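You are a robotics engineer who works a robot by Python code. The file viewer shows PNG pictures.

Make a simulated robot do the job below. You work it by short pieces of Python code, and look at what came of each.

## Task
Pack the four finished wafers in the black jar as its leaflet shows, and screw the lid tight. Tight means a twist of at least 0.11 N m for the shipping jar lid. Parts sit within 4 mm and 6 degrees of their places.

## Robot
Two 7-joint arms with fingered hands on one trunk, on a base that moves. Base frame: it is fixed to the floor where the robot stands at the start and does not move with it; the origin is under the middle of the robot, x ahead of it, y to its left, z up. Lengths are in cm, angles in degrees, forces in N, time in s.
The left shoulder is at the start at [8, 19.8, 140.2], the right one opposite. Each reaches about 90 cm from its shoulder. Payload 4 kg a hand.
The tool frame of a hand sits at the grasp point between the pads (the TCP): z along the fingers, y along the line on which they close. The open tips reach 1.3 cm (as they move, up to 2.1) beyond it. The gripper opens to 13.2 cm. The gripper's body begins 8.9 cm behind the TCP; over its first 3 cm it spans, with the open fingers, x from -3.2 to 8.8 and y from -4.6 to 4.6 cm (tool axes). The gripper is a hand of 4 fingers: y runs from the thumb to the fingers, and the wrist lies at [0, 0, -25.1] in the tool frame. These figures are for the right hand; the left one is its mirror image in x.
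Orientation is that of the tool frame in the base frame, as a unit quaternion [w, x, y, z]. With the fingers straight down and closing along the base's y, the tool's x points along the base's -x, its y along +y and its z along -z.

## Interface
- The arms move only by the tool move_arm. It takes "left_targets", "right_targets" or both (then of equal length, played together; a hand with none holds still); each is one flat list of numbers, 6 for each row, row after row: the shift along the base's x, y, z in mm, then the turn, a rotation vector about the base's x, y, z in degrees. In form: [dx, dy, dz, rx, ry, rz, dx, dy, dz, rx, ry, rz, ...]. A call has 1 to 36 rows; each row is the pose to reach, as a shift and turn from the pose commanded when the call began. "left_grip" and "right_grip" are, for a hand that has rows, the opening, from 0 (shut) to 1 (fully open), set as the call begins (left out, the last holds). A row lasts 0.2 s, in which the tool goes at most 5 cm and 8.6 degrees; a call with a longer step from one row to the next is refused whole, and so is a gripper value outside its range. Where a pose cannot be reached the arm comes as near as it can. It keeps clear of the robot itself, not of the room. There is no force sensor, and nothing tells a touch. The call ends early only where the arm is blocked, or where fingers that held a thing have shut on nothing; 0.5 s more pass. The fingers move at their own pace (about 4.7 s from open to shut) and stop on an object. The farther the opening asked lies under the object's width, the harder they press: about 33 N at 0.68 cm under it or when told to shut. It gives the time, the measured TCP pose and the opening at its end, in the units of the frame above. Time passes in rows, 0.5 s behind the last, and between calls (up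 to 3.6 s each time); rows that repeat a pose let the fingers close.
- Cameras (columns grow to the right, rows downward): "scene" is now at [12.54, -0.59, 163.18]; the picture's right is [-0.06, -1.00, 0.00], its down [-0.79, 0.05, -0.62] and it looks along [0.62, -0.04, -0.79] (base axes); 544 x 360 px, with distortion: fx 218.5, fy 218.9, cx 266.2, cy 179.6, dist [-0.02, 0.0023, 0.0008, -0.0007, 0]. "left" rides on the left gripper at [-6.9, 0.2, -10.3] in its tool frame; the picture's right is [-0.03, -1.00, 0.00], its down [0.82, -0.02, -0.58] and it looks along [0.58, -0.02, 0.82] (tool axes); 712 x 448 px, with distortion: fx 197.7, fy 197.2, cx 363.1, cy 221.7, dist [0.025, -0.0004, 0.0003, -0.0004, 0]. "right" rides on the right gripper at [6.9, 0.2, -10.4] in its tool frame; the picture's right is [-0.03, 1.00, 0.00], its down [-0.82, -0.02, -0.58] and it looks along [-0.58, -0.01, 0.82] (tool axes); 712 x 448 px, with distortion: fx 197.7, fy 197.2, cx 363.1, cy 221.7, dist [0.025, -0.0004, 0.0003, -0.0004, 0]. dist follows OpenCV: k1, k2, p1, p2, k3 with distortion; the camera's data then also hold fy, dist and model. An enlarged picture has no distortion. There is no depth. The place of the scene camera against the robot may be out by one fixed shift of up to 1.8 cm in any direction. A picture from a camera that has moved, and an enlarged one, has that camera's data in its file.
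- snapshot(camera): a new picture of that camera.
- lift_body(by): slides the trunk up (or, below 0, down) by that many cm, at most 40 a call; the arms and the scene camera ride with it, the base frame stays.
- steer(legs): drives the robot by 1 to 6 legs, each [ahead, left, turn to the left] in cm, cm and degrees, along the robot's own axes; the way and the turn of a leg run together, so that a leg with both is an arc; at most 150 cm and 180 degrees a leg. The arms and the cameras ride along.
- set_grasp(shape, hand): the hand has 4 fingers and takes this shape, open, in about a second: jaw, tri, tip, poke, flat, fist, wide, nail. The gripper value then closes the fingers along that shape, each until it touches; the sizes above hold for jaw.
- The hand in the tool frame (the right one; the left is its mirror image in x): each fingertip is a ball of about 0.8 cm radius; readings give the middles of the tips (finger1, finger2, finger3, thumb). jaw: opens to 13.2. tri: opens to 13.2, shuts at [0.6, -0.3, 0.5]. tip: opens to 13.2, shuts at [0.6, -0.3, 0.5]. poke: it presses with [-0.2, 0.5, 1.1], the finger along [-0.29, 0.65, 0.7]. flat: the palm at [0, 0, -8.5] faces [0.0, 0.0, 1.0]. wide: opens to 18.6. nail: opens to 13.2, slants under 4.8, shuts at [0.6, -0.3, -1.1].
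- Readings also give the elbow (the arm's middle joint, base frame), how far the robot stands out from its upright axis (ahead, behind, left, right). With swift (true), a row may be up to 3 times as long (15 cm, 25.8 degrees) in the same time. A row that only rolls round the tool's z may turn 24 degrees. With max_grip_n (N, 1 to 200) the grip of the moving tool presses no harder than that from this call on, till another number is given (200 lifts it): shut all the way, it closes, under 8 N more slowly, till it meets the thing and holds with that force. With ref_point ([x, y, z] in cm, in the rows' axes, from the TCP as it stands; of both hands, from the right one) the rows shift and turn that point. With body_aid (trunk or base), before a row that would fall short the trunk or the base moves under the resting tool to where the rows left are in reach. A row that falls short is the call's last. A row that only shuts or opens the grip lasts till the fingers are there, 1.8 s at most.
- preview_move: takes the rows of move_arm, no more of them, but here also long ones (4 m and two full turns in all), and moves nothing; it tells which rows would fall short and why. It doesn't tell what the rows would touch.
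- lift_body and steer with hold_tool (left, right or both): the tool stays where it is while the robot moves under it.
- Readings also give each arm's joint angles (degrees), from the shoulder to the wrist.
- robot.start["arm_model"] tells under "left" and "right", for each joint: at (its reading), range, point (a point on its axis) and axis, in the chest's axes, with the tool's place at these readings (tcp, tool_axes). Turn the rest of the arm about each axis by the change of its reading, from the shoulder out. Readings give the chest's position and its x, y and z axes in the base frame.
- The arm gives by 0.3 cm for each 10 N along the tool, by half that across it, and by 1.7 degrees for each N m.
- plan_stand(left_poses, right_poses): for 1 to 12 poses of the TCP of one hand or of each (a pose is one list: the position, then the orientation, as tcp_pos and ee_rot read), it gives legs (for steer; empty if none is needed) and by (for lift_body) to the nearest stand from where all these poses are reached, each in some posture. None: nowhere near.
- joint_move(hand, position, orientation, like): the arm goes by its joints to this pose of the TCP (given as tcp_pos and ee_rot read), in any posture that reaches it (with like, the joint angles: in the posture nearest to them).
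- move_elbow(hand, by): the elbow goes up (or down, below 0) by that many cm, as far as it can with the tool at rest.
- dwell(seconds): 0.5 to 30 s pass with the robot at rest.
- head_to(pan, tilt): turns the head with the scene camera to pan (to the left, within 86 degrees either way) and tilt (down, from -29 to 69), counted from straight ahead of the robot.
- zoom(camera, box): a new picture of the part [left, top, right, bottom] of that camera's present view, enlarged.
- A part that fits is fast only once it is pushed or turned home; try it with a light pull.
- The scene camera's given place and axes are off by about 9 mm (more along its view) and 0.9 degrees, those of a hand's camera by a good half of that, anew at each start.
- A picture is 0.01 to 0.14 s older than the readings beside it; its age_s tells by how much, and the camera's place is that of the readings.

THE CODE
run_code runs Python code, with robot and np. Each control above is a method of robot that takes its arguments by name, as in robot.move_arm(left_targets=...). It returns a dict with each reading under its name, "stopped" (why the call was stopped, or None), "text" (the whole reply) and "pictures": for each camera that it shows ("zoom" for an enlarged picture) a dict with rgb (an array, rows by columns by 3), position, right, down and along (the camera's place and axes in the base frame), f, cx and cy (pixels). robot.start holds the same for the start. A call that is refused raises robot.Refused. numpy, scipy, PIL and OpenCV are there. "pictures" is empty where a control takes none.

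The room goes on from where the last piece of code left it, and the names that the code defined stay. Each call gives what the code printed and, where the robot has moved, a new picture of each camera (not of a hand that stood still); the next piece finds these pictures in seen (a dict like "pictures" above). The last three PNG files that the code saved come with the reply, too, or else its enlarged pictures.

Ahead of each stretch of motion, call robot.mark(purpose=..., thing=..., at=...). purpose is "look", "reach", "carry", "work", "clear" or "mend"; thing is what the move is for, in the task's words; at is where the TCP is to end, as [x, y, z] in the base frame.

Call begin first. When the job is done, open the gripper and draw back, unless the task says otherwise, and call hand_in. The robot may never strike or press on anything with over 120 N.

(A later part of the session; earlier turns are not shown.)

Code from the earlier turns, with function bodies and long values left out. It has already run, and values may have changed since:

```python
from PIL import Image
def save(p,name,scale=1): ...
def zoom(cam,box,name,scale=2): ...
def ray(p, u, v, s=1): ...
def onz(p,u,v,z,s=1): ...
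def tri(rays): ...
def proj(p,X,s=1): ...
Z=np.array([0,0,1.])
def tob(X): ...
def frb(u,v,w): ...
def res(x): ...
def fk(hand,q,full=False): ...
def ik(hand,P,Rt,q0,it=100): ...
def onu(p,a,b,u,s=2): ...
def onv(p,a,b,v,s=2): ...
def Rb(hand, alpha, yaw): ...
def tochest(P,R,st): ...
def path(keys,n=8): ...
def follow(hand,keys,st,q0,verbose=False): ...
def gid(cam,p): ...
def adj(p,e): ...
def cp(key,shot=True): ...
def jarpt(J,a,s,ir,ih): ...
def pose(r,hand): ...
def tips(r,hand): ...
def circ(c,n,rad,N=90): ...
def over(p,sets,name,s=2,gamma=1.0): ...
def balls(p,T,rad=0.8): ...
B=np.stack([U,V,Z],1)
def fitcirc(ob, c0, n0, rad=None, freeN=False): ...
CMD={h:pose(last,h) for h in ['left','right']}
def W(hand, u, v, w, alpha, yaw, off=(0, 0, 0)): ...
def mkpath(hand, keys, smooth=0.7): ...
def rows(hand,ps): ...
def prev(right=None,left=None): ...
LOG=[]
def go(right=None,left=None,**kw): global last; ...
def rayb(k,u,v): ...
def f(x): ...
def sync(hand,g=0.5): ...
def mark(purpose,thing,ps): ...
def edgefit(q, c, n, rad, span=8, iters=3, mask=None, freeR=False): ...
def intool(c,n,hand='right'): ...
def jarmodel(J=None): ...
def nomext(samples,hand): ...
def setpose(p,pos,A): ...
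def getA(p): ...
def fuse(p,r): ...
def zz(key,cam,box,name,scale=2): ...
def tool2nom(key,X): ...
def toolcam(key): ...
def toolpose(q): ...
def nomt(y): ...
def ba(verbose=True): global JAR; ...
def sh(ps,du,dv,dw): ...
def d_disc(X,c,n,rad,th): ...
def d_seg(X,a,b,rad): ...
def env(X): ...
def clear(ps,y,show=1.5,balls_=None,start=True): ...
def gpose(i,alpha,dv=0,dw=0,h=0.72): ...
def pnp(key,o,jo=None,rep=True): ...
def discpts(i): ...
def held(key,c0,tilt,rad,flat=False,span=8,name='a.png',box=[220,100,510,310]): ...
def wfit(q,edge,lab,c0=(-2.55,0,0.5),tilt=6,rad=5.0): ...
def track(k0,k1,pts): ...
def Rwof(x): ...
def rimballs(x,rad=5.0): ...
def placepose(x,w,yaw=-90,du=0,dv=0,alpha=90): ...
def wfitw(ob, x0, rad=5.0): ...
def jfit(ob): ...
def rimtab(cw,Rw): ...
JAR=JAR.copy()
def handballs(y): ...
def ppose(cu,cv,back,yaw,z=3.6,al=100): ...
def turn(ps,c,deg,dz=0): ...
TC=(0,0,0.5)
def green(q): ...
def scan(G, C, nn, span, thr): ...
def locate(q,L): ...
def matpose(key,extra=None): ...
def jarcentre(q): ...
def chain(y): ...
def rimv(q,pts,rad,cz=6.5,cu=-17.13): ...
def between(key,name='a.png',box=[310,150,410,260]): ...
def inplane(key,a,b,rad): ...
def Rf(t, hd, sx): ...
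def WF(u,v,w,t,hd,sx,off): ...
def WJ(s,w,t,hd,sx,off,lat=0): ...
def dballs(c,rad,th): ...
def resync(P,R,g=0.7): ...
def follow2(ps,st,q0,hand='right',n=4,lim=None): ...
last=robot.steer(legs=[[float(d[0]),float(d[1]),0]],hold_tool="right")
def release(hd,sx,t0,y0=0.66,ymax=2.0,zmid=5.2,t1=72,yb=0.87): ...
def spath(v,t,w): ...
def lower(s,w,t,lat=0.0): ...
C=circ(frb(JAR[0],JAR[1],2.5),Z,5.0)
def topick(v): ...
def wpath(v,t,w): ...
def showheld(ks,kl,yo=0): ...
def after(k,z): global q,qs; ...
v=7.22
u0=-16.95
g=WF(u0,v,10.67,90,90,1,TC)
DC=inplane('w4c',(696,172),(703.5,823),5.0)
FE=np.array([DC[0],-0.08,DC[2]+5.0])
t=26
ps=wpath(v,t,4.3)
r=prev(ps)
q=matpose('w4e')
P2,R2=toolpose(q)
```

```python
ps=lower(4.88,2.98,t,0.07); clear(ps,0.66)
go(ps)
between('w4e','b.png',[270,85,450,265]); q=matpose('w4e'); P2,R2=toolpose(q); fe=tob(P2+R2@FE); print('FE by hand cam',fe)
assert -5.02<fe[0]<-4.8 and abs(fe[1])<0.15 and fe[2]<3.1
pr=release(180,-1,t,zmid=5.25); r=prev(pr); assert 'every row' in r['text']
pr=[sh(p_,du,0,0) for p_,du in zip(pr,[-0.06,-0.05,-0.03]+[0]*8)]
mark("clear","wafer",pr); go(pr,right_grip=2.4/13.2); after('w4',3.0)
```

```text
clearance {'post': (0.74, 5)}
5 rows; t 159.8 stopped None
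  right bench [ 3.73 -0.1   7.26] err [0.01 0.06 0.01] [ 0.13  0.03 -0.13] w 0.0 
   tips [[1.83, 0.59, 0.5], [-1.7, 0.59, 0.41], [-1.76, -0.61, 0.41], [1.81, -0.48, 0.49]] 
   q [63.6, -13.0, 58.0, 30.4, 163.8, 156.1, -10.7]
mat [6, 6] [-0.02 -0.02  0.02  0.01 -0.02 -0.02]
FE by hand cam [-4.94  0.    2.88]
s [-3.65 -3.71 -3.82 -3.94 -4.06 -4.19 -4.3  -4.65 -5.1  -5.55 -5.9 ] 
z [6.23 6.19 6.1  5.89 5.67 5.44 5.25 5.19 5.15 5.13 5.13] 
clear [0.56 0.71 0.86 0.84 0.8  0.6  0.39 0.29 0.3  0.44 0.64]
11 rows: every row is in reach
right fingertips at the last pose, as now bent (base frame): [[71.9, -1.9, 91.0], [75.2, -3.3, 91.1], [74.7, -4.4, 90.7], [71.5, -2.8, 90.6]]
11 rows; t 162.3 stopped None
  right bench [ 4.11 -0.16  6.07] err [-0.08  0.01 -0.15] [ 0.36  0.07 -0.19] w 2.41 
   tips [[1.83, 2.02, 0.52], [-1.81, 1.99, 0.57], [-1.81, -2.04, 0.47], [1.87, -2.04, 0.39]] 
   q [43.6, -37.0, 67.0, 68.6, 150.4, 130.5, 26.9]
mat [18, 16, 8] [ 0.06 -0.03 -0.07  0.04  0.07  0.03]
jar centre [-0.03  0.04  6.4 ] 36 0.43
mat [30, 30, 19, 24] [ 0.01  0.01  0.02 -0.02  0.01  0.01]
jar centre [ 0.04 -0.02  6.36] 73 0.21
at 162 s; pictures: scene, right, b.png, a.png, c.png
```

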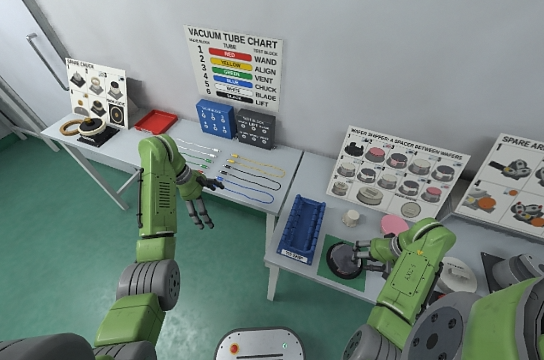

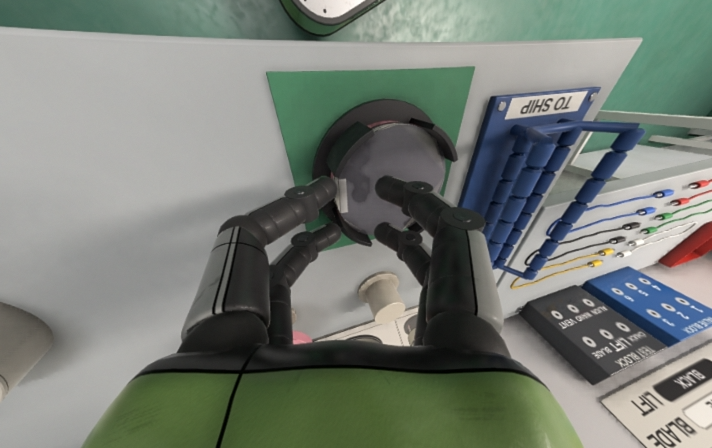

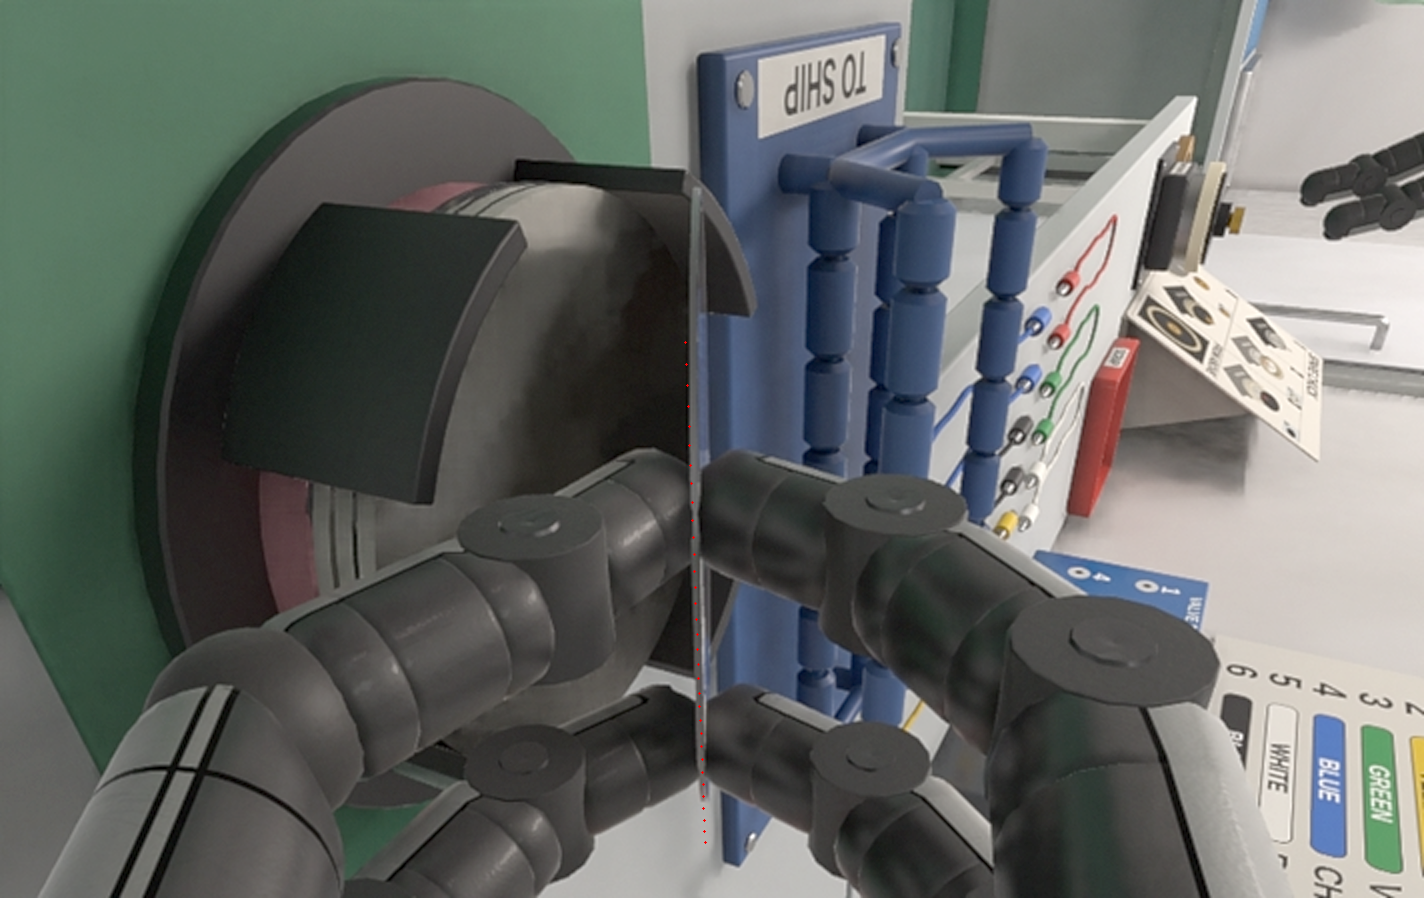

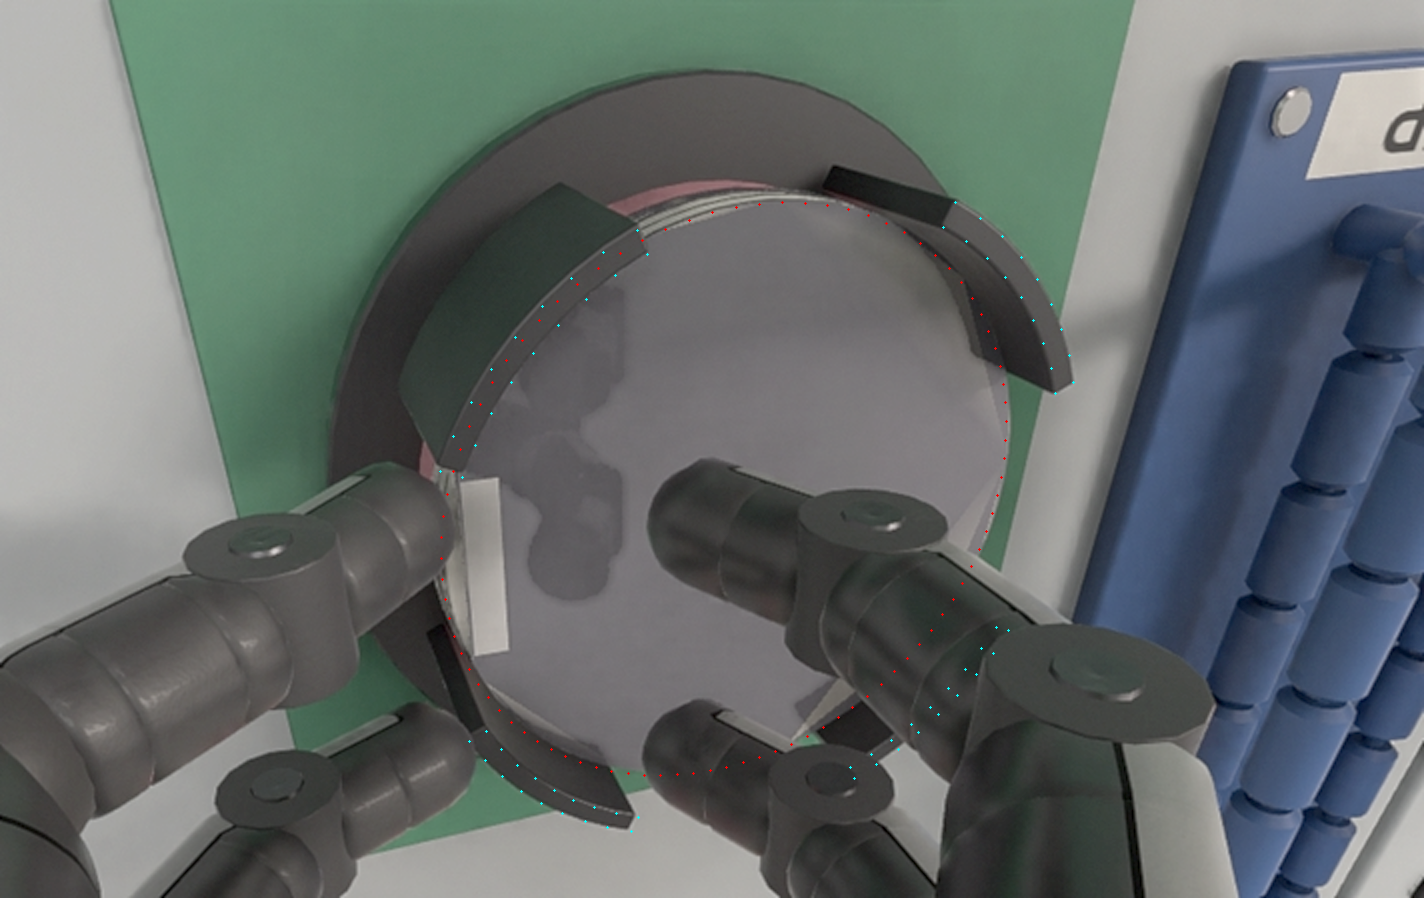

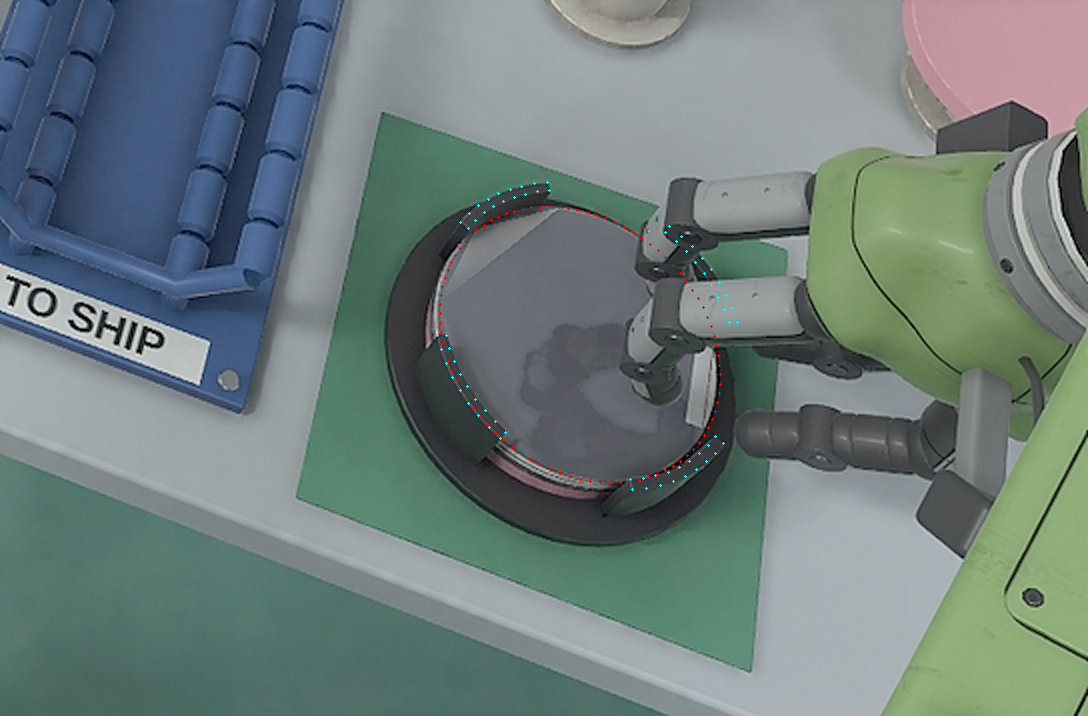

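```python
c,Rw=wfitw([(q,[(700,216),(790,200),(1010,420),(1000,500),(610,767),(550,743),(795,742)],[(509,651),(498,478)])],[0.1,0,3.0,0,0,0])
JAR[:2]=[0.01,0.0]
print(fitcirc([('w4l',[(918,738),(960,768),(1060,781),(1170,770),(1215,742),(1060,709),(980,716),(1160,718)]),('w4s',[(908,20),(925,75),(965,125),(1020,152),(1075,159)])],[14.9,17.4,5.3],[0,0,1],4.95))
zz('lf1','scene',[325,125,470,230],'a.png'); zz('lf2','left',[370,235,470,345],'b.png')
im=Image.open('b.png').rotate(180); im.save('b.png')
```

```text
disc [-0.07 -0.    2.94  0.37  0.5  -1.39] rms 0.4
(array([14.47, 17.13,  5.36]), 4.95, array([0., 0., 1.]), np.float64(2.9362258172960205))
at 162 s; pictures: a.png, b.png
```

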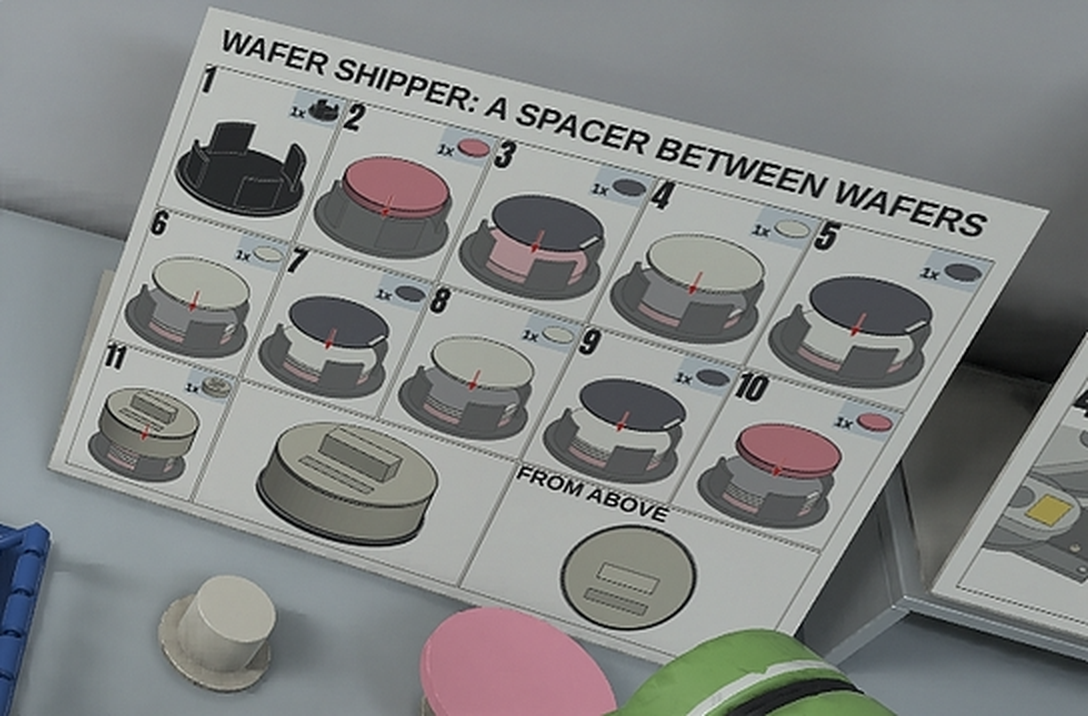

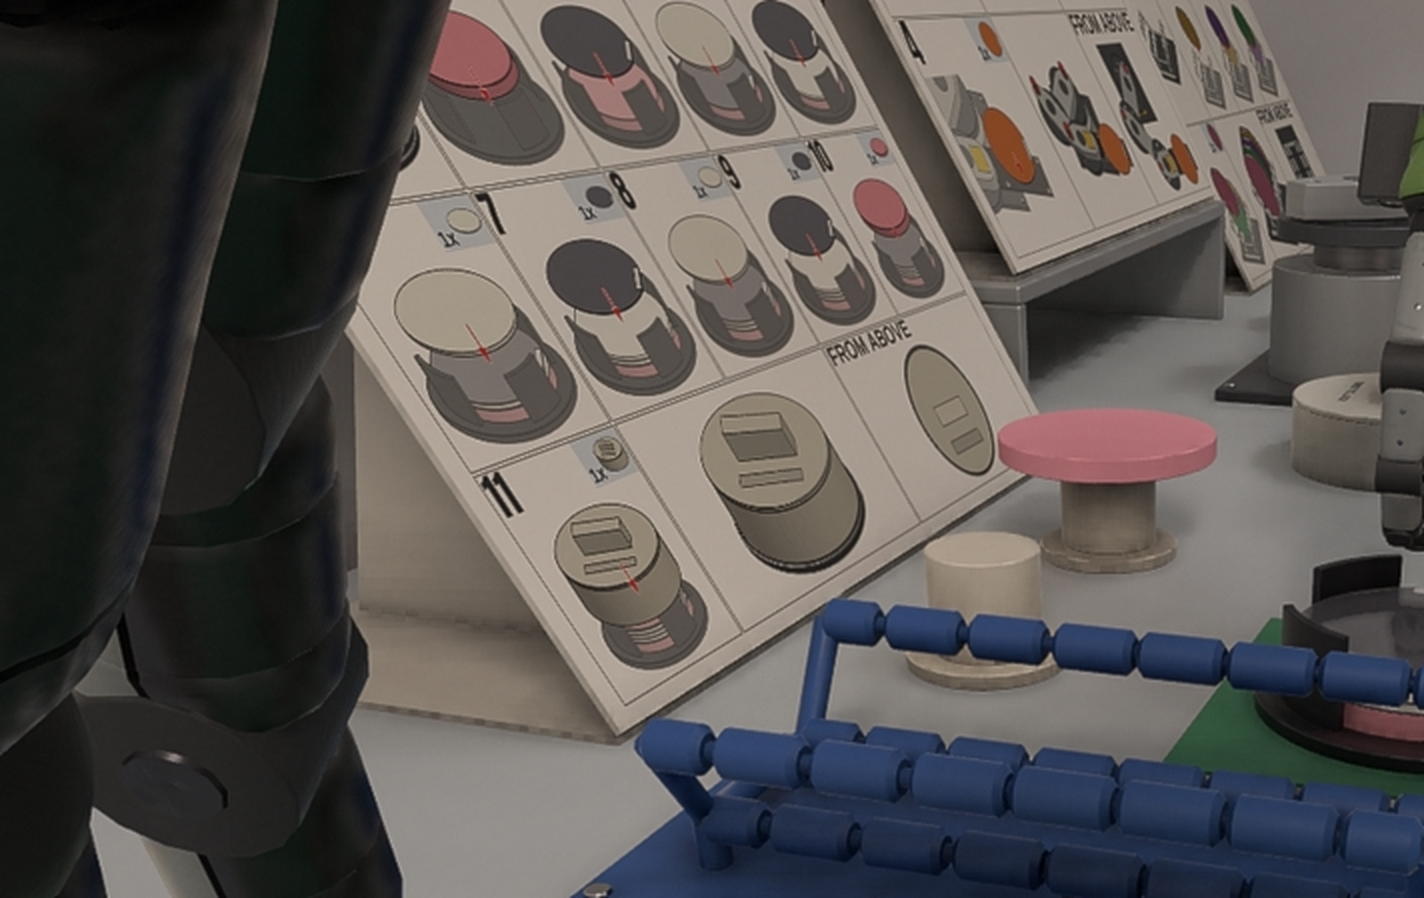

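```python
OF=(-2.4,0,0.5)
ps=mkpath('right',[(WF(5.5,1.5,9.5,77,180,-1,TC),1.6),(W('right',14.7,17.3,10.0,90,180,OF),2.2),(W('right',14.7,17.3,8.0,90,180,OF),1.2)])
clear(ps[:3],2.8); clear(ps[3:],6.4,start=False); prev(ps)
r=prev([ps[-1],W('right',14.7,17.3,5.05,90,180,OF),W('right',14.7,17.3,8,90,180,OF),W('right',0,0,7,92.6,179.5,OF),W('right',0,0,3.7,92.6,179.5,OF)])
clear([W('right',JAR[0],JAR[1],z,92.6,179.5,OF) for z in (7,3.65)],5.6,start=False); clear([W('right',JAR[0],JAR[1],z,92.6,179.5,OF) for z in (7,3.65)],6.4,start=False)
```

```text
clearance {'post': (1.1, 1)}
clearance {}
15 rows: every row is in reach
right fingertips at the last pose, as now bent (base frame): [[82.0, -16.4, 93.0], [85.3, -17.8, 93.0], [83.7, -21.5, 93.0], [80.4, -20.0, 93.0]]
5 rows: every row is in reach
right fingertips at the last pose, as now bent (base frame): [[72.0, 4.0, 88.5], [75.3, 2.6, 88.7], [73.7, -1.1, 88.7], [70.4, 0.4, 88.5]]
clearance {'post': (0.67, 2)}
clearance {'post': (1.32, 2)}
at 162 s; pictures: scene
```

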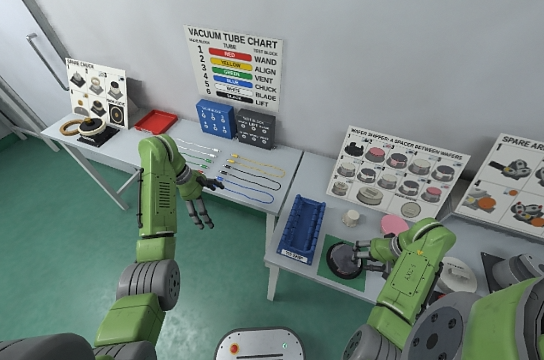

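```python
mark("reach","foam",[W('right',14.7,17.3,5.05,90,180,OF)]); go(ps,right_grip=0.84)
zz('f2a','right',[240,100,480,290],'a.png'); q=cp('f2a')
c,n,e,k=edgefit(q,frb(14.7,17.3,5.33),Z,4.95,span=14); print(tob(c),B.T@n,e,k)
over(q,[circ(c,n,4.95)],'a.png',gamma=0.8)
zz('f2l','left',[335,265,405,325],'b.png')
```

```text
15 rows; t 165.6 stopped None
  right bench [14.59 14.8   8.45] err [-0.11 -0.1  -0.05] [0.2  0.16 0.07] w 11.0 
   tips [[1.85, 6.33, 0.48], [-1.73, 6.35, 0.59], [-1.84, -6.25, 0.64], [1.83, -6.28, 0.61]] 
   q [40.5, 2.3, 53.9, 43.3, 137.4, 123.4, 30.3]
[14.84 17.31  5.31] [-0.   -0.01  1.  ] 0.25734210424679943 120
at 166 s; pictures: scene, right, a.png, b.png
```

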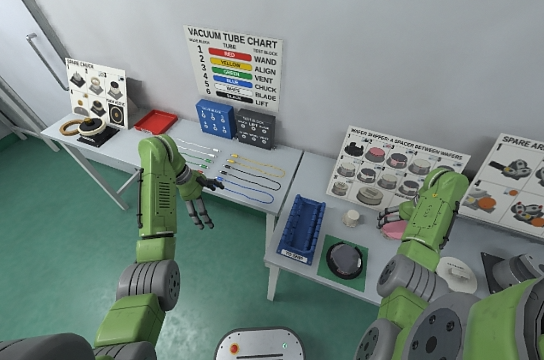

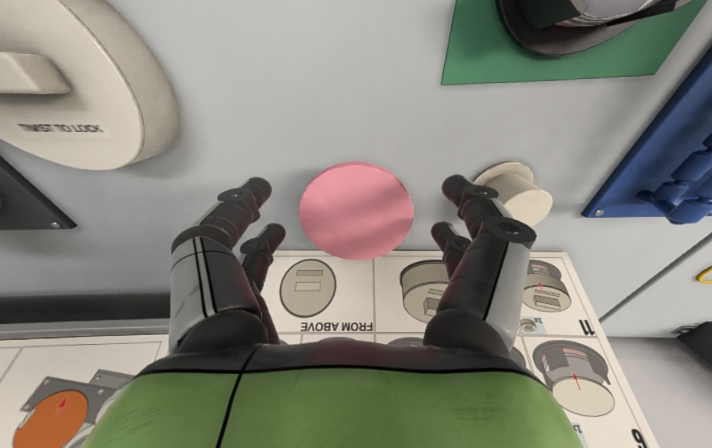

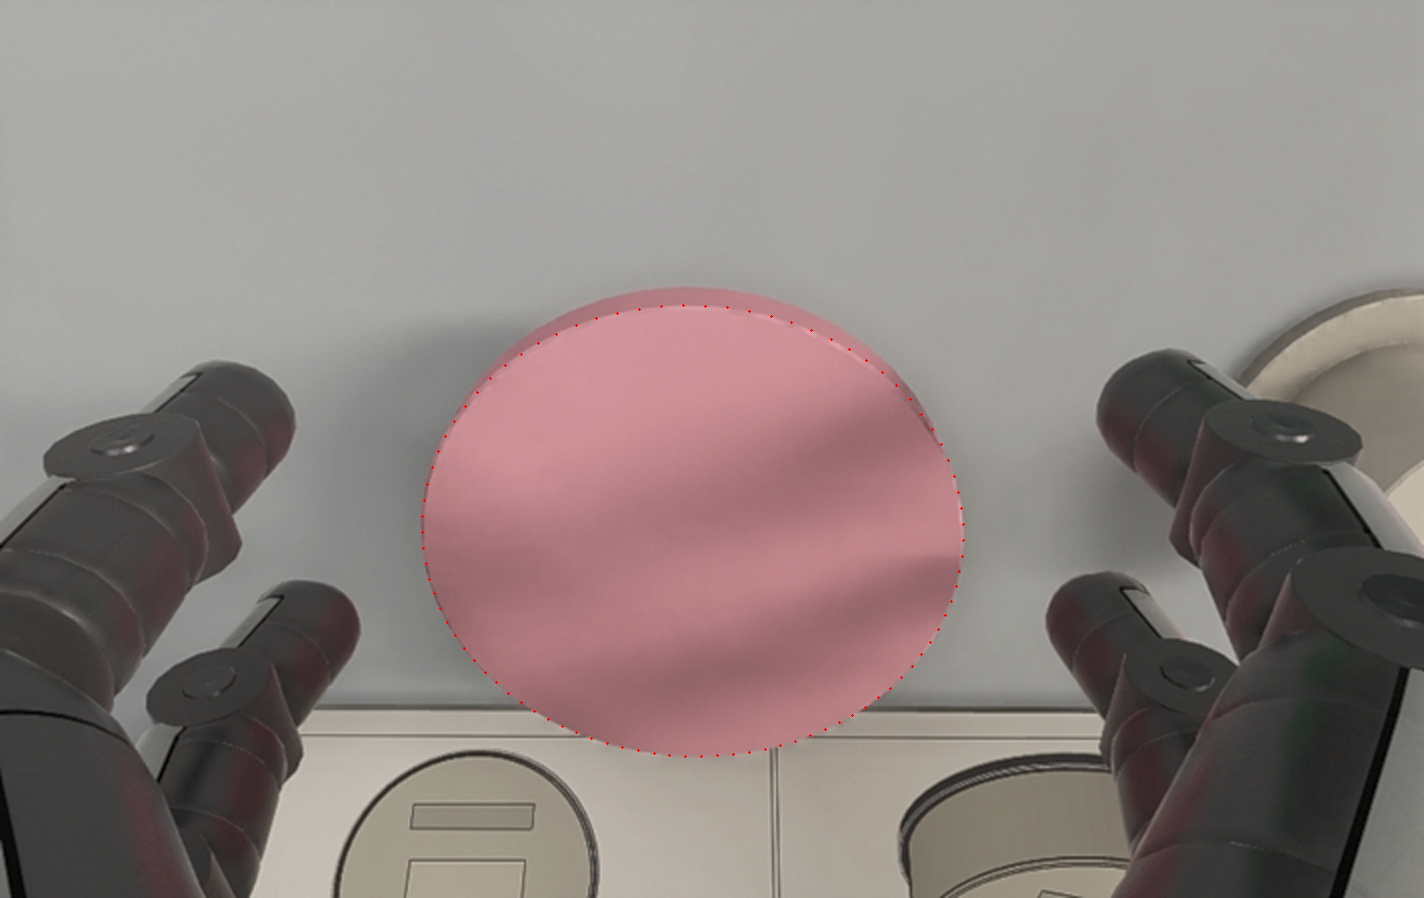

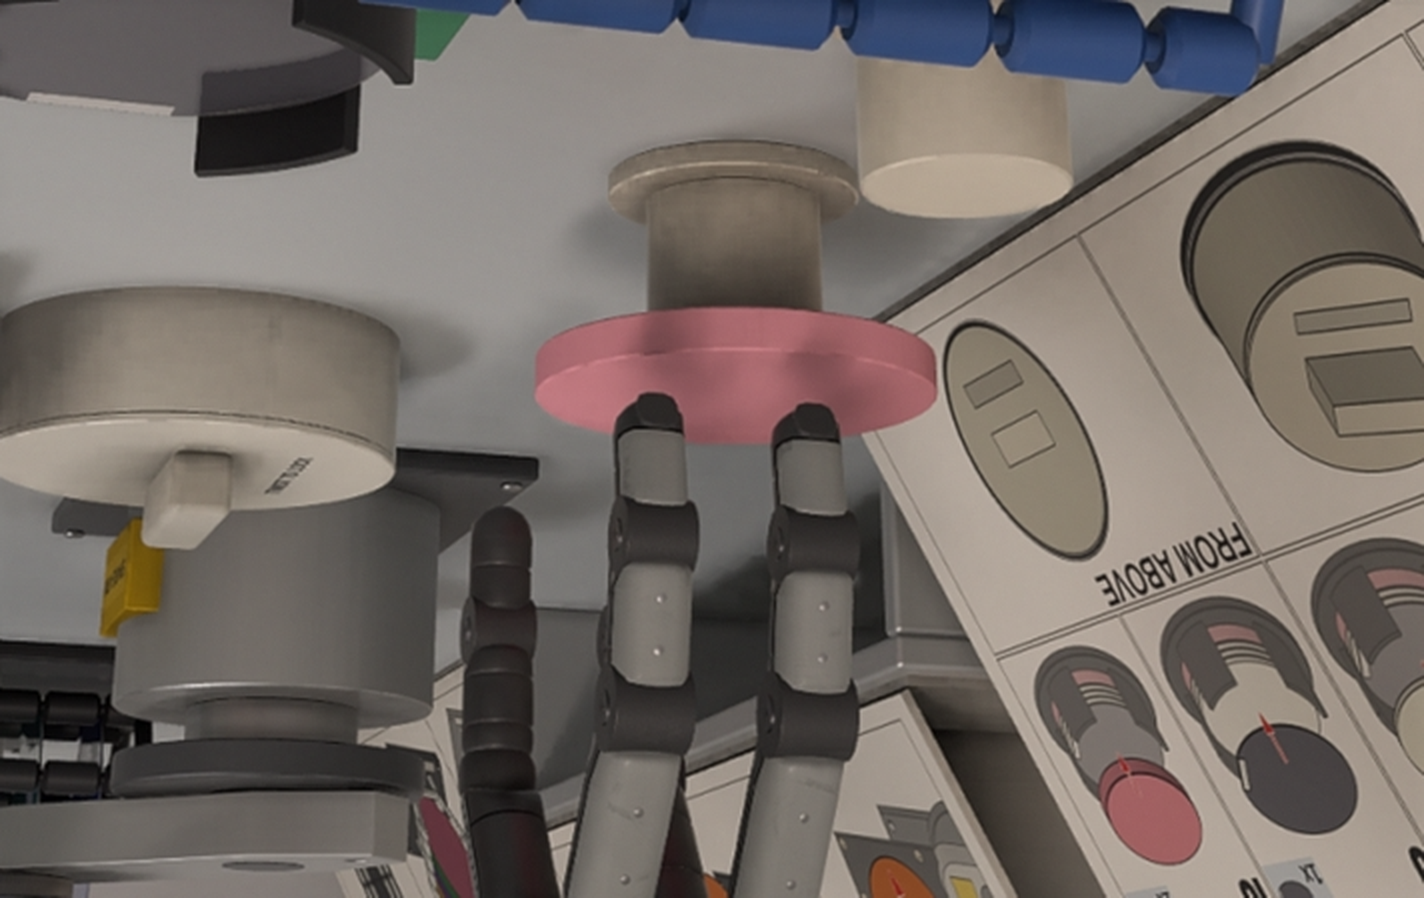

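```python
qt=toolcam('f2a'); P,R=pose(last,'right')
ct,nt,e,k=edgefit(qt,R.T@(c-P),[0,0,1],4.95,span=6); FC=tob(CMD['right'][0]+CMD['right'][1]@ct); print(ct,nt,e,FC)
for r_ in LOG[:30]:
    P_,R_=pose(r_,'right'); print(r_['time_s'],tob(P_+R_@np.array(OF)),r_['right_gripper_width'],r_['right_shape'],np.array(r_['right_fingertips'])[:,1])
zz('lidA','right',[0,0,260,200],'a.png')
```

```text
[-2.51 -0.22  3.17] [-0. -0.  1.] 0.23509871256453313 [14.92 17.41  5.33]
7.8 [-2.94 20.11  8.57] 11.61 tip [ 6.68  6.73 -6.75 -6.73]
9.7 [-0.01 17.41  4.99] 10.87 tip [ 6.3   6.29 -6.33 -6.23]
11.2 [-0.02 17.42  4.99] 9.15 tip [ 5.4   5.58 -5.6  -5.58]
12.5 [-0.16 17.44  6.72] 9.57 tip [ 5.45  5.58 -5.6  -5.58]
16.1 [-0.01 -0.12  5.4 ] 9.51 tip [ 5.45  5.58 -5.6  -5.58]
17.8 [-0.02 -0.11  1.78] 9.49 tip [ 5.45  5.58 -5.6  -5.58]
18.8 [-0.01 -0.12  1.8 ] 11.22 tip [ 6.53  6.51 -6.48 -6.51]
24.5 [-17.09  -2.95   6.91] 11.22 tip [ 6.53  6.51 -6.48 -6.51]
25.9 [-16.94  -1.21   6.66] 11.22 tip [ 6.53  6.51 -6.48 -6.51]
27.5 [-16.96  -1.2    6.66] 9.33 tip [ 5.41  5.72 -5.65 -5.51]
29.0 [-16.98  -1.26   9.77] 9.53 tip [ 5.58  5.59 -5.56 -5.56]
34.8 [ 0.62 -0.31  5.79] 9.46 tip [ 5.58  5.47 -5.49 -5.56]
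37.9 [-5.32 -5.46  4.32] 11.46 tip [ 6.57  6.64 -6.5  -6.45]
39.6 [-5.19 -5.56  4.41] 7.6 tip [ 4.46  4.48 -4.48 -4.6 ]
40.9 [-5.18 -5.56  4.39] 11.02 tip [ 6.31  6.32 -6.25 -6.39]
42.6 [ -5.01 -10.08   4.2 ] 11.06 tip [ 6.31  6.32 -6.3  -6.39]
44.7 [-6.36 -9.49  4.3 ] 6.64 tip [ 4.12  4.15 -4.06 -4.06]
46.4 [-6.25 -7.06  4.44] 6.65 tip [ 4.12  4.15 -4.06 -4.06]
47.7 [-5.93 -5.98  4.78] 6.65 tip [ 4.12  4.15 -4.06 -4.06]
51.1 [-4.66 -0.57  2.06] 11.12 tip [ 6.26  6.31 -6.33 -6.42]
52.2 [-4.72 -0.69  1.92] 9.74 tip [ 5.58  5.45 -5.52 -5.72]
53.5 [-4.76  0.51  1.89] 9.03 tip [ 5.48  5.06 -5.16 -5.72]
55.0 [-4.62  0.36  1.81] 10.63 tip [ 6.18  6.1  -6.14 -6.17]
56.5 [-4.78  0.28  6.29] 10.61 tip [ 6.18  6.1  -6.14 -6.17]
60.4 [-19.58  15.76  12.89] 1.37 tip [ 1.36  1.4  -1.35 -1.45]
61.7 [-19.68  15.75  11.67] 0.74 tip [ 1.14  1.23 -1.23 -1.22]
62.8 [-19.6   15.57  10.79] 0.74 tip [ 1.09  1.23 -1.23 -1.22]
64.1 [-19.58  15.66  10.76] 0.01 tip [ 0.67  0.78 -0.6  -0.6 ]
65.4 [-19.75  15.74  12.89] 0.01 tip [ 0.67  0.78 -0.6  -0.6 ]
69.5 [-2.46 -3.11  9.22] 0.01 tip [ 0.67  0.78 -0.6  -0.6 ]
at 166 s; pictures: a.png
```

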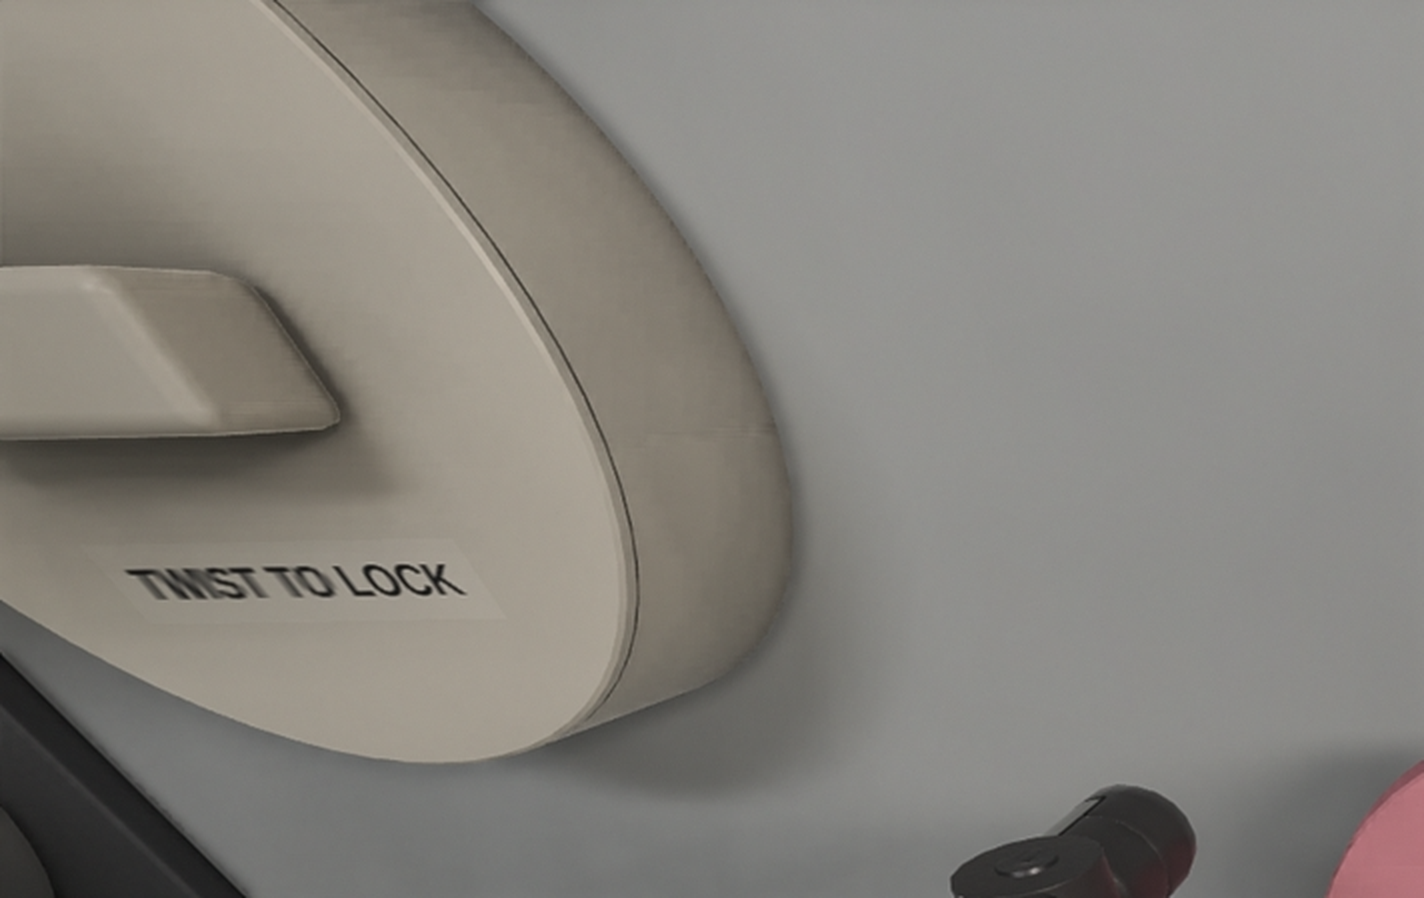

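```python
fu,fv=FC[0],FC[1]
g=W('right',fu,fv,5.02,90,180,OF)
ps=mkpath('right',[(g,1.0)],0.5); mark("reach","foam",ps); go(ps)
go([g]*4,right_grip=0.72,max_grip_n=8)
mark("carry","foam",[W('right',JAR[0],JAR[1],3.65,92.6,179.5,OF)])
go([sh(g,0,0,z) for z in (0.3,0.9,1.7)])
cf,nf=held('f2b',(-2.4,0,0.2),0,4.95,span=12)
```

```text
5 rows; t 166.9 stopped None
  right bench [14.95 15.02  5.55] err [0.03 0.01 0.03] [0.09 0.14 0.07] w 11.0 
   tips [[1.85, 6.33, 0.48], [-1.73, 6.35, 0.59], [-1.84, -6.25, 0.64], [1.83, -6.28, 0.61]] 
   q [40.7, 4.1, 49.4, 41.5, 141.4, 116.4, 34.1]
4 rows; t 169.0 stopped None
  right bench [14.96 15.03  5.58] err [0.04 0.01 0.06] [0.22 0.05 0.07] w 9.55 
   tips [[1.78, 5.52, 0.5], [-1.8, 5.61, 0.56], [-1.85, -5.54, 0.45], [1.79, -5.49, 0.47]] 
   q [40.7, 4.0, 49.5, 41.5, 141.3, 116.4, 34.1]
3 rows; t 170.1 stopped None
  right bench [14.82 15.11  7.16] err [-0.11  0.09 -0.06] [0.22 0.05 0.07] w 9.48 
   tips [[1.78, 5.52, 0.5], [-1.8, 5.61, 0.56], [-1.85, -5.54, 0.45], [1.79, -5.49, 0.47]] 
   q [40.6, 3.1, 52.2, 41.9, 139.5, 119.7, 32.4]
in tool [-2.41  0.01  0.14] tilt [ 1.85 -0.2 ] res 0.22 120
at 170 s; pictures: scene, right, a.png
```

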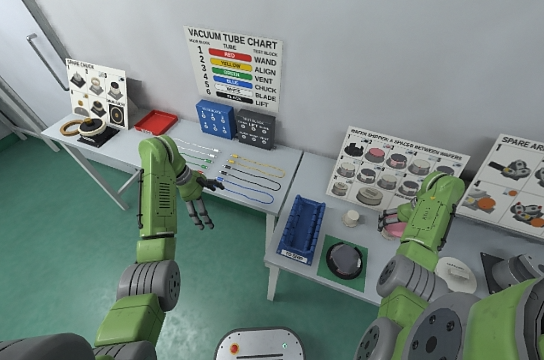

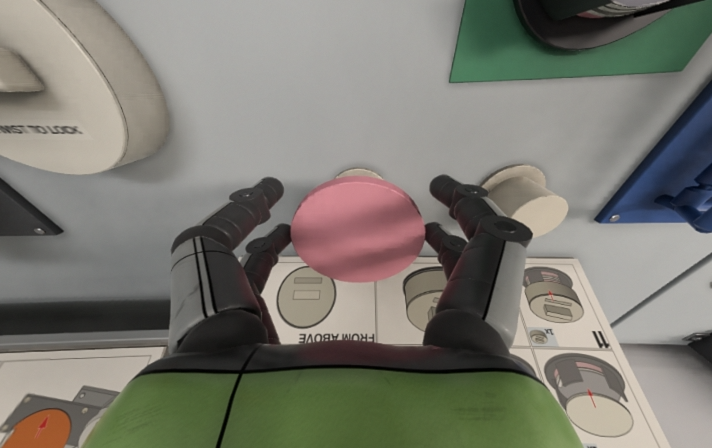

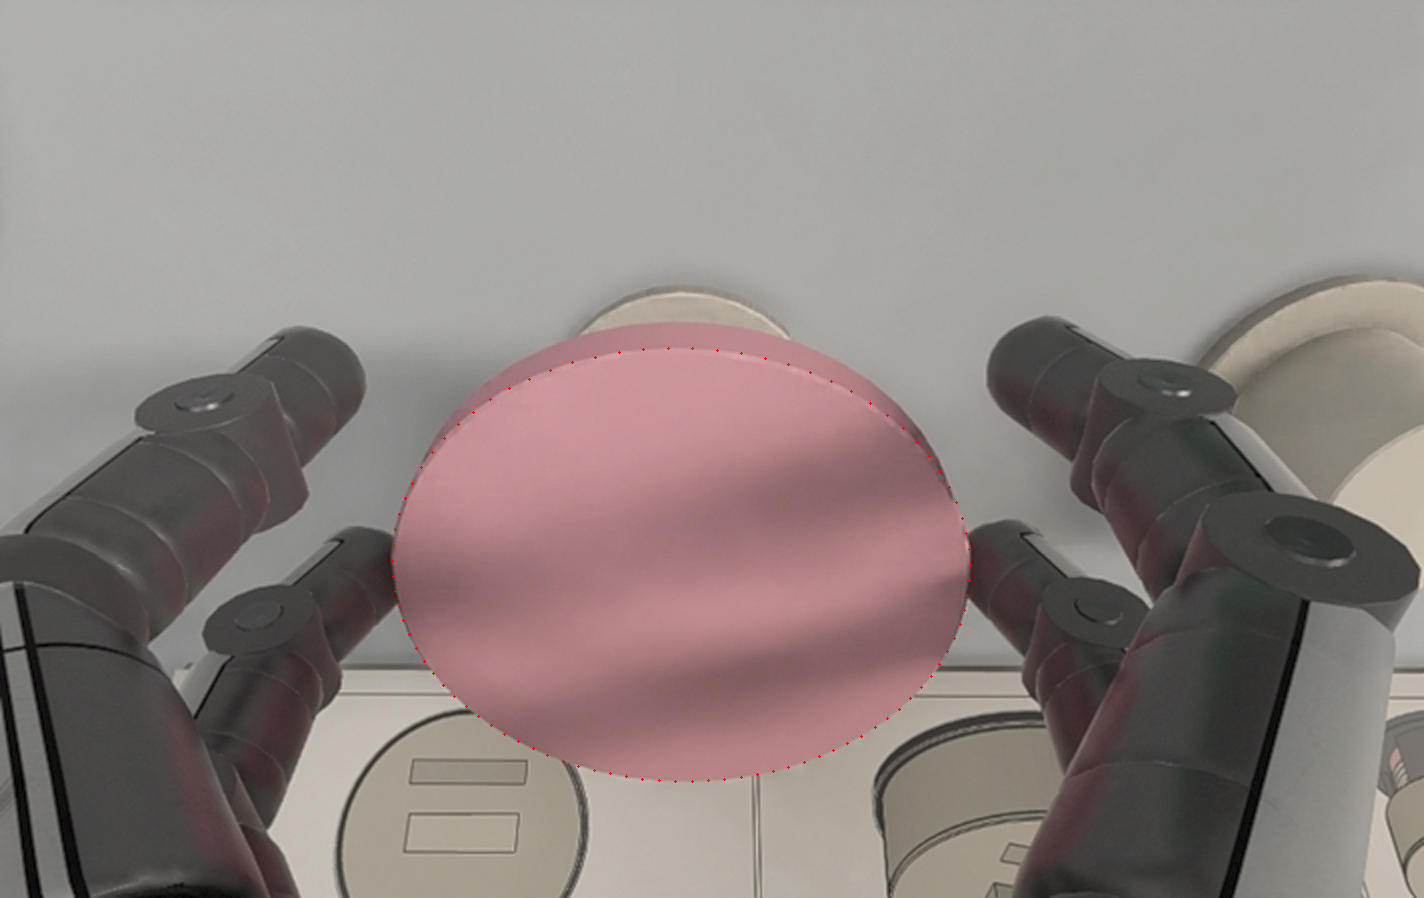

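```python
ps=mkpath('right',[(W('right',10,12,7.6,91,180,cf),2.2),(W('right',JAR[0]+0.3,JAR[1]+0.3,7.0,92,179.5,cf),2.4),(W('right',JAR[0],JAR[1],5.5,92,179.5,cf),0.9)])
r=prev(ps); assert 'every row' in r['text']; go(ps)
cf,nf=held('f2c',cf,2,4.95,span=8,box=[200,70,530,310])
zz('f2l','left',[295,225,385,305],'b.png'); zz('f2s','scene',[305,222,380,297],'c.png')
q=matpose('f2c'); jc=jarcentre(q); P2,R2=toolpose(q); print('foam top by hand cam',tob(P2+R2@cf),B.T@R2@nf); P,R=pose(last,'right'); print('by readings',tob(P+R@cf))
C=circ(P2+R2@cf,R2@nf,4.95)
over(q,[C,jarmodel()],'a.png',gamma=0.7); over(matpose('f2l'),[C,jarmodel()],'b.png',gamma=0.7); over(matpose('f2s'),[C,jarmodel()],'c.png',gamma=0.7)
```

```text
15 rows: every row is in reach
right fingertips at the last pose, as now bent (base frame): [[73.5, 7.2, 90.0], [76.8, 5.9, 90.2], [72.3, -4.4, 90.2], [69.0, -2.8, 90.0]]
15 rows; t 173.0 stopped stopped in row 12 (right hand): the arm was blocked; the commanded pose is now the measured one
  right bench [ 1.99 -0.11  7.19] err [1.99 2.31 1.63] [-0.09 -0.18  0.34] w 9.53 
   tips [[1.78, 5.52, 0.5], [-1.79, 5.45, 0.45], [-1.85, -5.54, 0.45], [1.79, -5.49, 0.47]] 
   q [25.4, -41.5, 66.1, 78.3, 135.5, 125.7, 44.1]
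time_s: 173.0
left_tcp_pos: [89.94, 45.9, 100.98]
left_ee_rot: [-0.145, -0.642, 0.742, -0.125]
left_gripper_width: 13.21
left_shape: jaw
left_fingertips: [[-1.71, 7.46, 0.51], [1.81, 7.38, 0.54], [1.8, -7.38, 0.57], [-1.8, -7.47, 0.56]]
left_joint angles: [4.8, 4.2, 41.7, 69.4, 129.4, 164.7, -77.2]
left_elbow: [61.9, 52.38, 114.59]
right_tcp_pos: [74.13, -1.32, 92.19]
right_ee_rot: [0.016, 0.205, 0.979, -0.005]
right_gripper_width: 9.53
right_shape: tip
right_fingertips: [[1.78, 5.52, 0.5], [-1.79, 5.45, 0.45], [-1.85, -5.54, 0.45], [1.79, -5.49, 0.47]]
right_joint angles: [25.4, -41.5, 66.1, 78.3, 135.5, 125.7, 44.1]
right_elbow: [45.33, 12.01, 114.3]
right joints allow a turn about the tool's z of: [140.0, 0.0]
trunk travel left (down, up): [-81.5, 2.5]
robot x, y, heading: [38.3, 31.53, 0.4]
stands out: [60.3, 27.5, 28.9, 40.8]
chest position: [38.61, 31.43, 140.47]
chest axes: [[1.0, 0.0039, -0.0023], [-0.0039, 1.0, 0.0005], [0.0023, -0.0005, 1.0]]
head pan, tilt: [-3.5, 51.9]
stopped in row 12 (right hand): the arm was blocked; the commanded pose is now the measured one
Traceback (most recent call last):
  File "code120", line 2, in <module>
    r=prev(ps); assert 'every row' in r['text']; go(ps)
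                                                 ~~^^^^
  File "code15", line 43, in go
    if r['stopped']: print(r['text']); raise RuntimeError('stopped')
                                       ^^^^^^^^^^^^^^^^^^^^^^^^^^^^^
RuntimeError: stopped
at 173 s; pictures: scene, right
```

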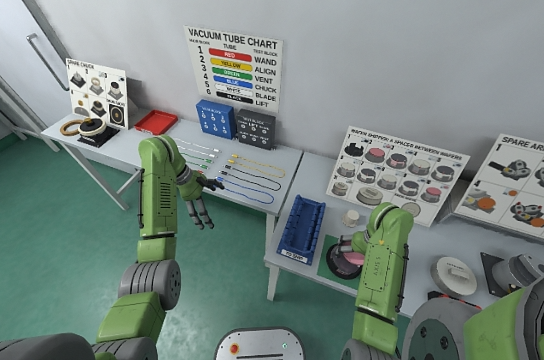

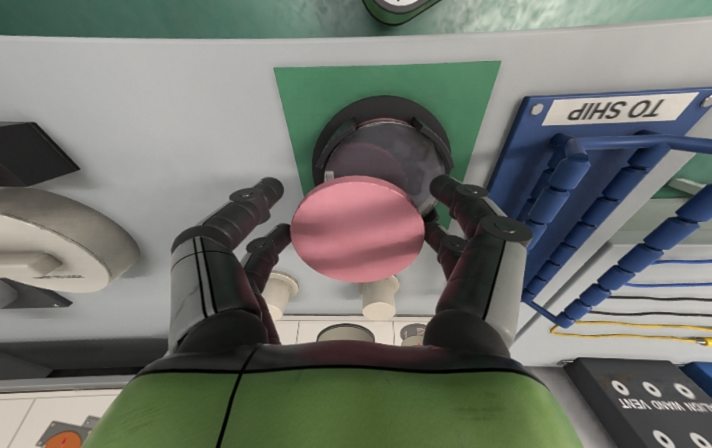

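```python
s=robot.snapshot(camera='left'); im=Image.fromarray(s['pictures']['left']['rgb']).rotate(180).resize((1424,896),Image.BICUBIC); im.save('a.png')
zz('f2l','left',[285,225,385,315],'b.png'); Image.open('b.png').rotate(180).save('b.png'); zz('f2s','scene',[300,190,460,360],'c.png')
am=robot.start['arm_model']['right']; print([(j['at'],j['range']) for j in am['joints']] if 'joints' in am else am)
for r_ in LOG[-8:]: print(r_['time_s'],r_['right_joint angles'],r_.get("right joints allow a turn about the tool's z of"),r_['chest position'],r_['right_elbow'],r_['chest axes'][0])
for p_ in ps: print(tob(p_[0]))
```

```text
{'at': [-6.75, -57.49, 93.41, 82.06, 106.1, 163.56, 22.86], 'range': [[-107.0, 107.0], [-66.0, 124.0], [-26.0, 95.0], [2.0, 147.0], [-164.0, 164.0], [-164.0, 164.0], [-172.0, 172.0]], 'point': [[7.88, -19.75, 10.03], [7.89, -19.75, 0.02], [-6.17, -21.41, -9.02], [6.52, -19.91, -20.49], [16.76, -18.7, -19.09], [34.95, -16.54, -9.34], [34.96, -16.54, -16.34]], 'axis': [[0.0008, 0.0, -1.0], [0.1176, -0.9931, 0.0001], [0.1176, -0.9931, 0.0001], [0.1176, -0.9931, 0.0001], [0.8766, 0.1039, 0.4698], [0.7984, 0.3364, -0.4994], [0.001, -0.0001, -1.0]], 'slides': [False, False, False, False, False, False, False], 'tcp': [34.97, -16.55, -34.47], 'tool_axes': [[-1.0, -0.0001, -0.001], [0.0, 1.0, -0.0001], [0.001, -0.0001, -1.0]]}
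158.4 [63.7, -14.8, 63.8, 26.5, 163.4, 156.6, -11.1] [180.0, -160.0] [38.56, 31.42, 140.46] [51.12, 1.9, 116.03] [1.0, 0.0039, -0.0018]
159.8 [63.6, -13.0, 58.0, 30.4, 163.8, 156.1, -10.7] [180.0, -160.0] [38.55, 31.44, 140.34] [51.01, 2.02, 114.84] [1.0, 0.0039, -0.0018]
162.3 [43.6, -37.0, 67.0, 68.6, 150.4, 130.5, 26.9] [150.0, -50.0] [38.64, 31.55, 140.33] [47.32, 10.52, 114.41] [1.0, 0.0039, -0.0017]
165.6 [40.5, 2.3, 53.9, 43.3, 137.4, 123.4, 30.3] [150.0, -210.0] [38.52, 31.5, 140.34] [58.94, 1.22, 117.2] [1.0, 0.0039, -0.0023]
166.9 [40.7, 4.1, 49.4, 41.5, 141.4, 116.4, 34.1] [140.0, -210.0] [38.62, 31.39, 140.51] [59.26, 0.8, 116.66] [1.0, 0.0039, -0.0023]
169.0 [40.7, 4.0, 49.5, 41.5, 141.3, 116.4, 34.1] [140.0, -210.0] [38.61, 31.39, 140.51] [58.96, 0.84, 116.75] [1.0, 0.0039, -0.0023]
170.1 [40.6, 3.1, 52.2, 41.9, 139.5, 119.7, 32.4] [140.0, -210.0] [38.6, 31.4, 140.51] [59.25, 0.35, 117.33] [1.0, 0.0039, -0.0022]
173.0 [25.4, -41.5, 66.1, 78.3, 135.5, 125.7, 44.1] [140.0, 0.0] [38.61, 31.43, 140.47] [45.33, 12.01, 114.3] [1.0, 0.0039, -0.0023]
[14.8  14.87  7.23]
[14.08 14.08  7.3 ]
[12.8  12.67  7.43]
[11.4  11.12  7.56]
[9.99 9.53 7.64]
[8.55 7.83 7.6 ]
[7.11 6.09 7.51]
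[5.65 4.34 7.41]
[4.2  2.59 7.31]
[2.75 0.84 7.22]
[ 1.36 -0.83  7.09]
[ 0.43 -1.94  6.7 ]
[ 0.1  -2.31  6.05]
[ 0.01 -2.4   5.63]
[-0.   -2.42  5.56]
at 173 s; pictures: a.png, b.png, c.png
```

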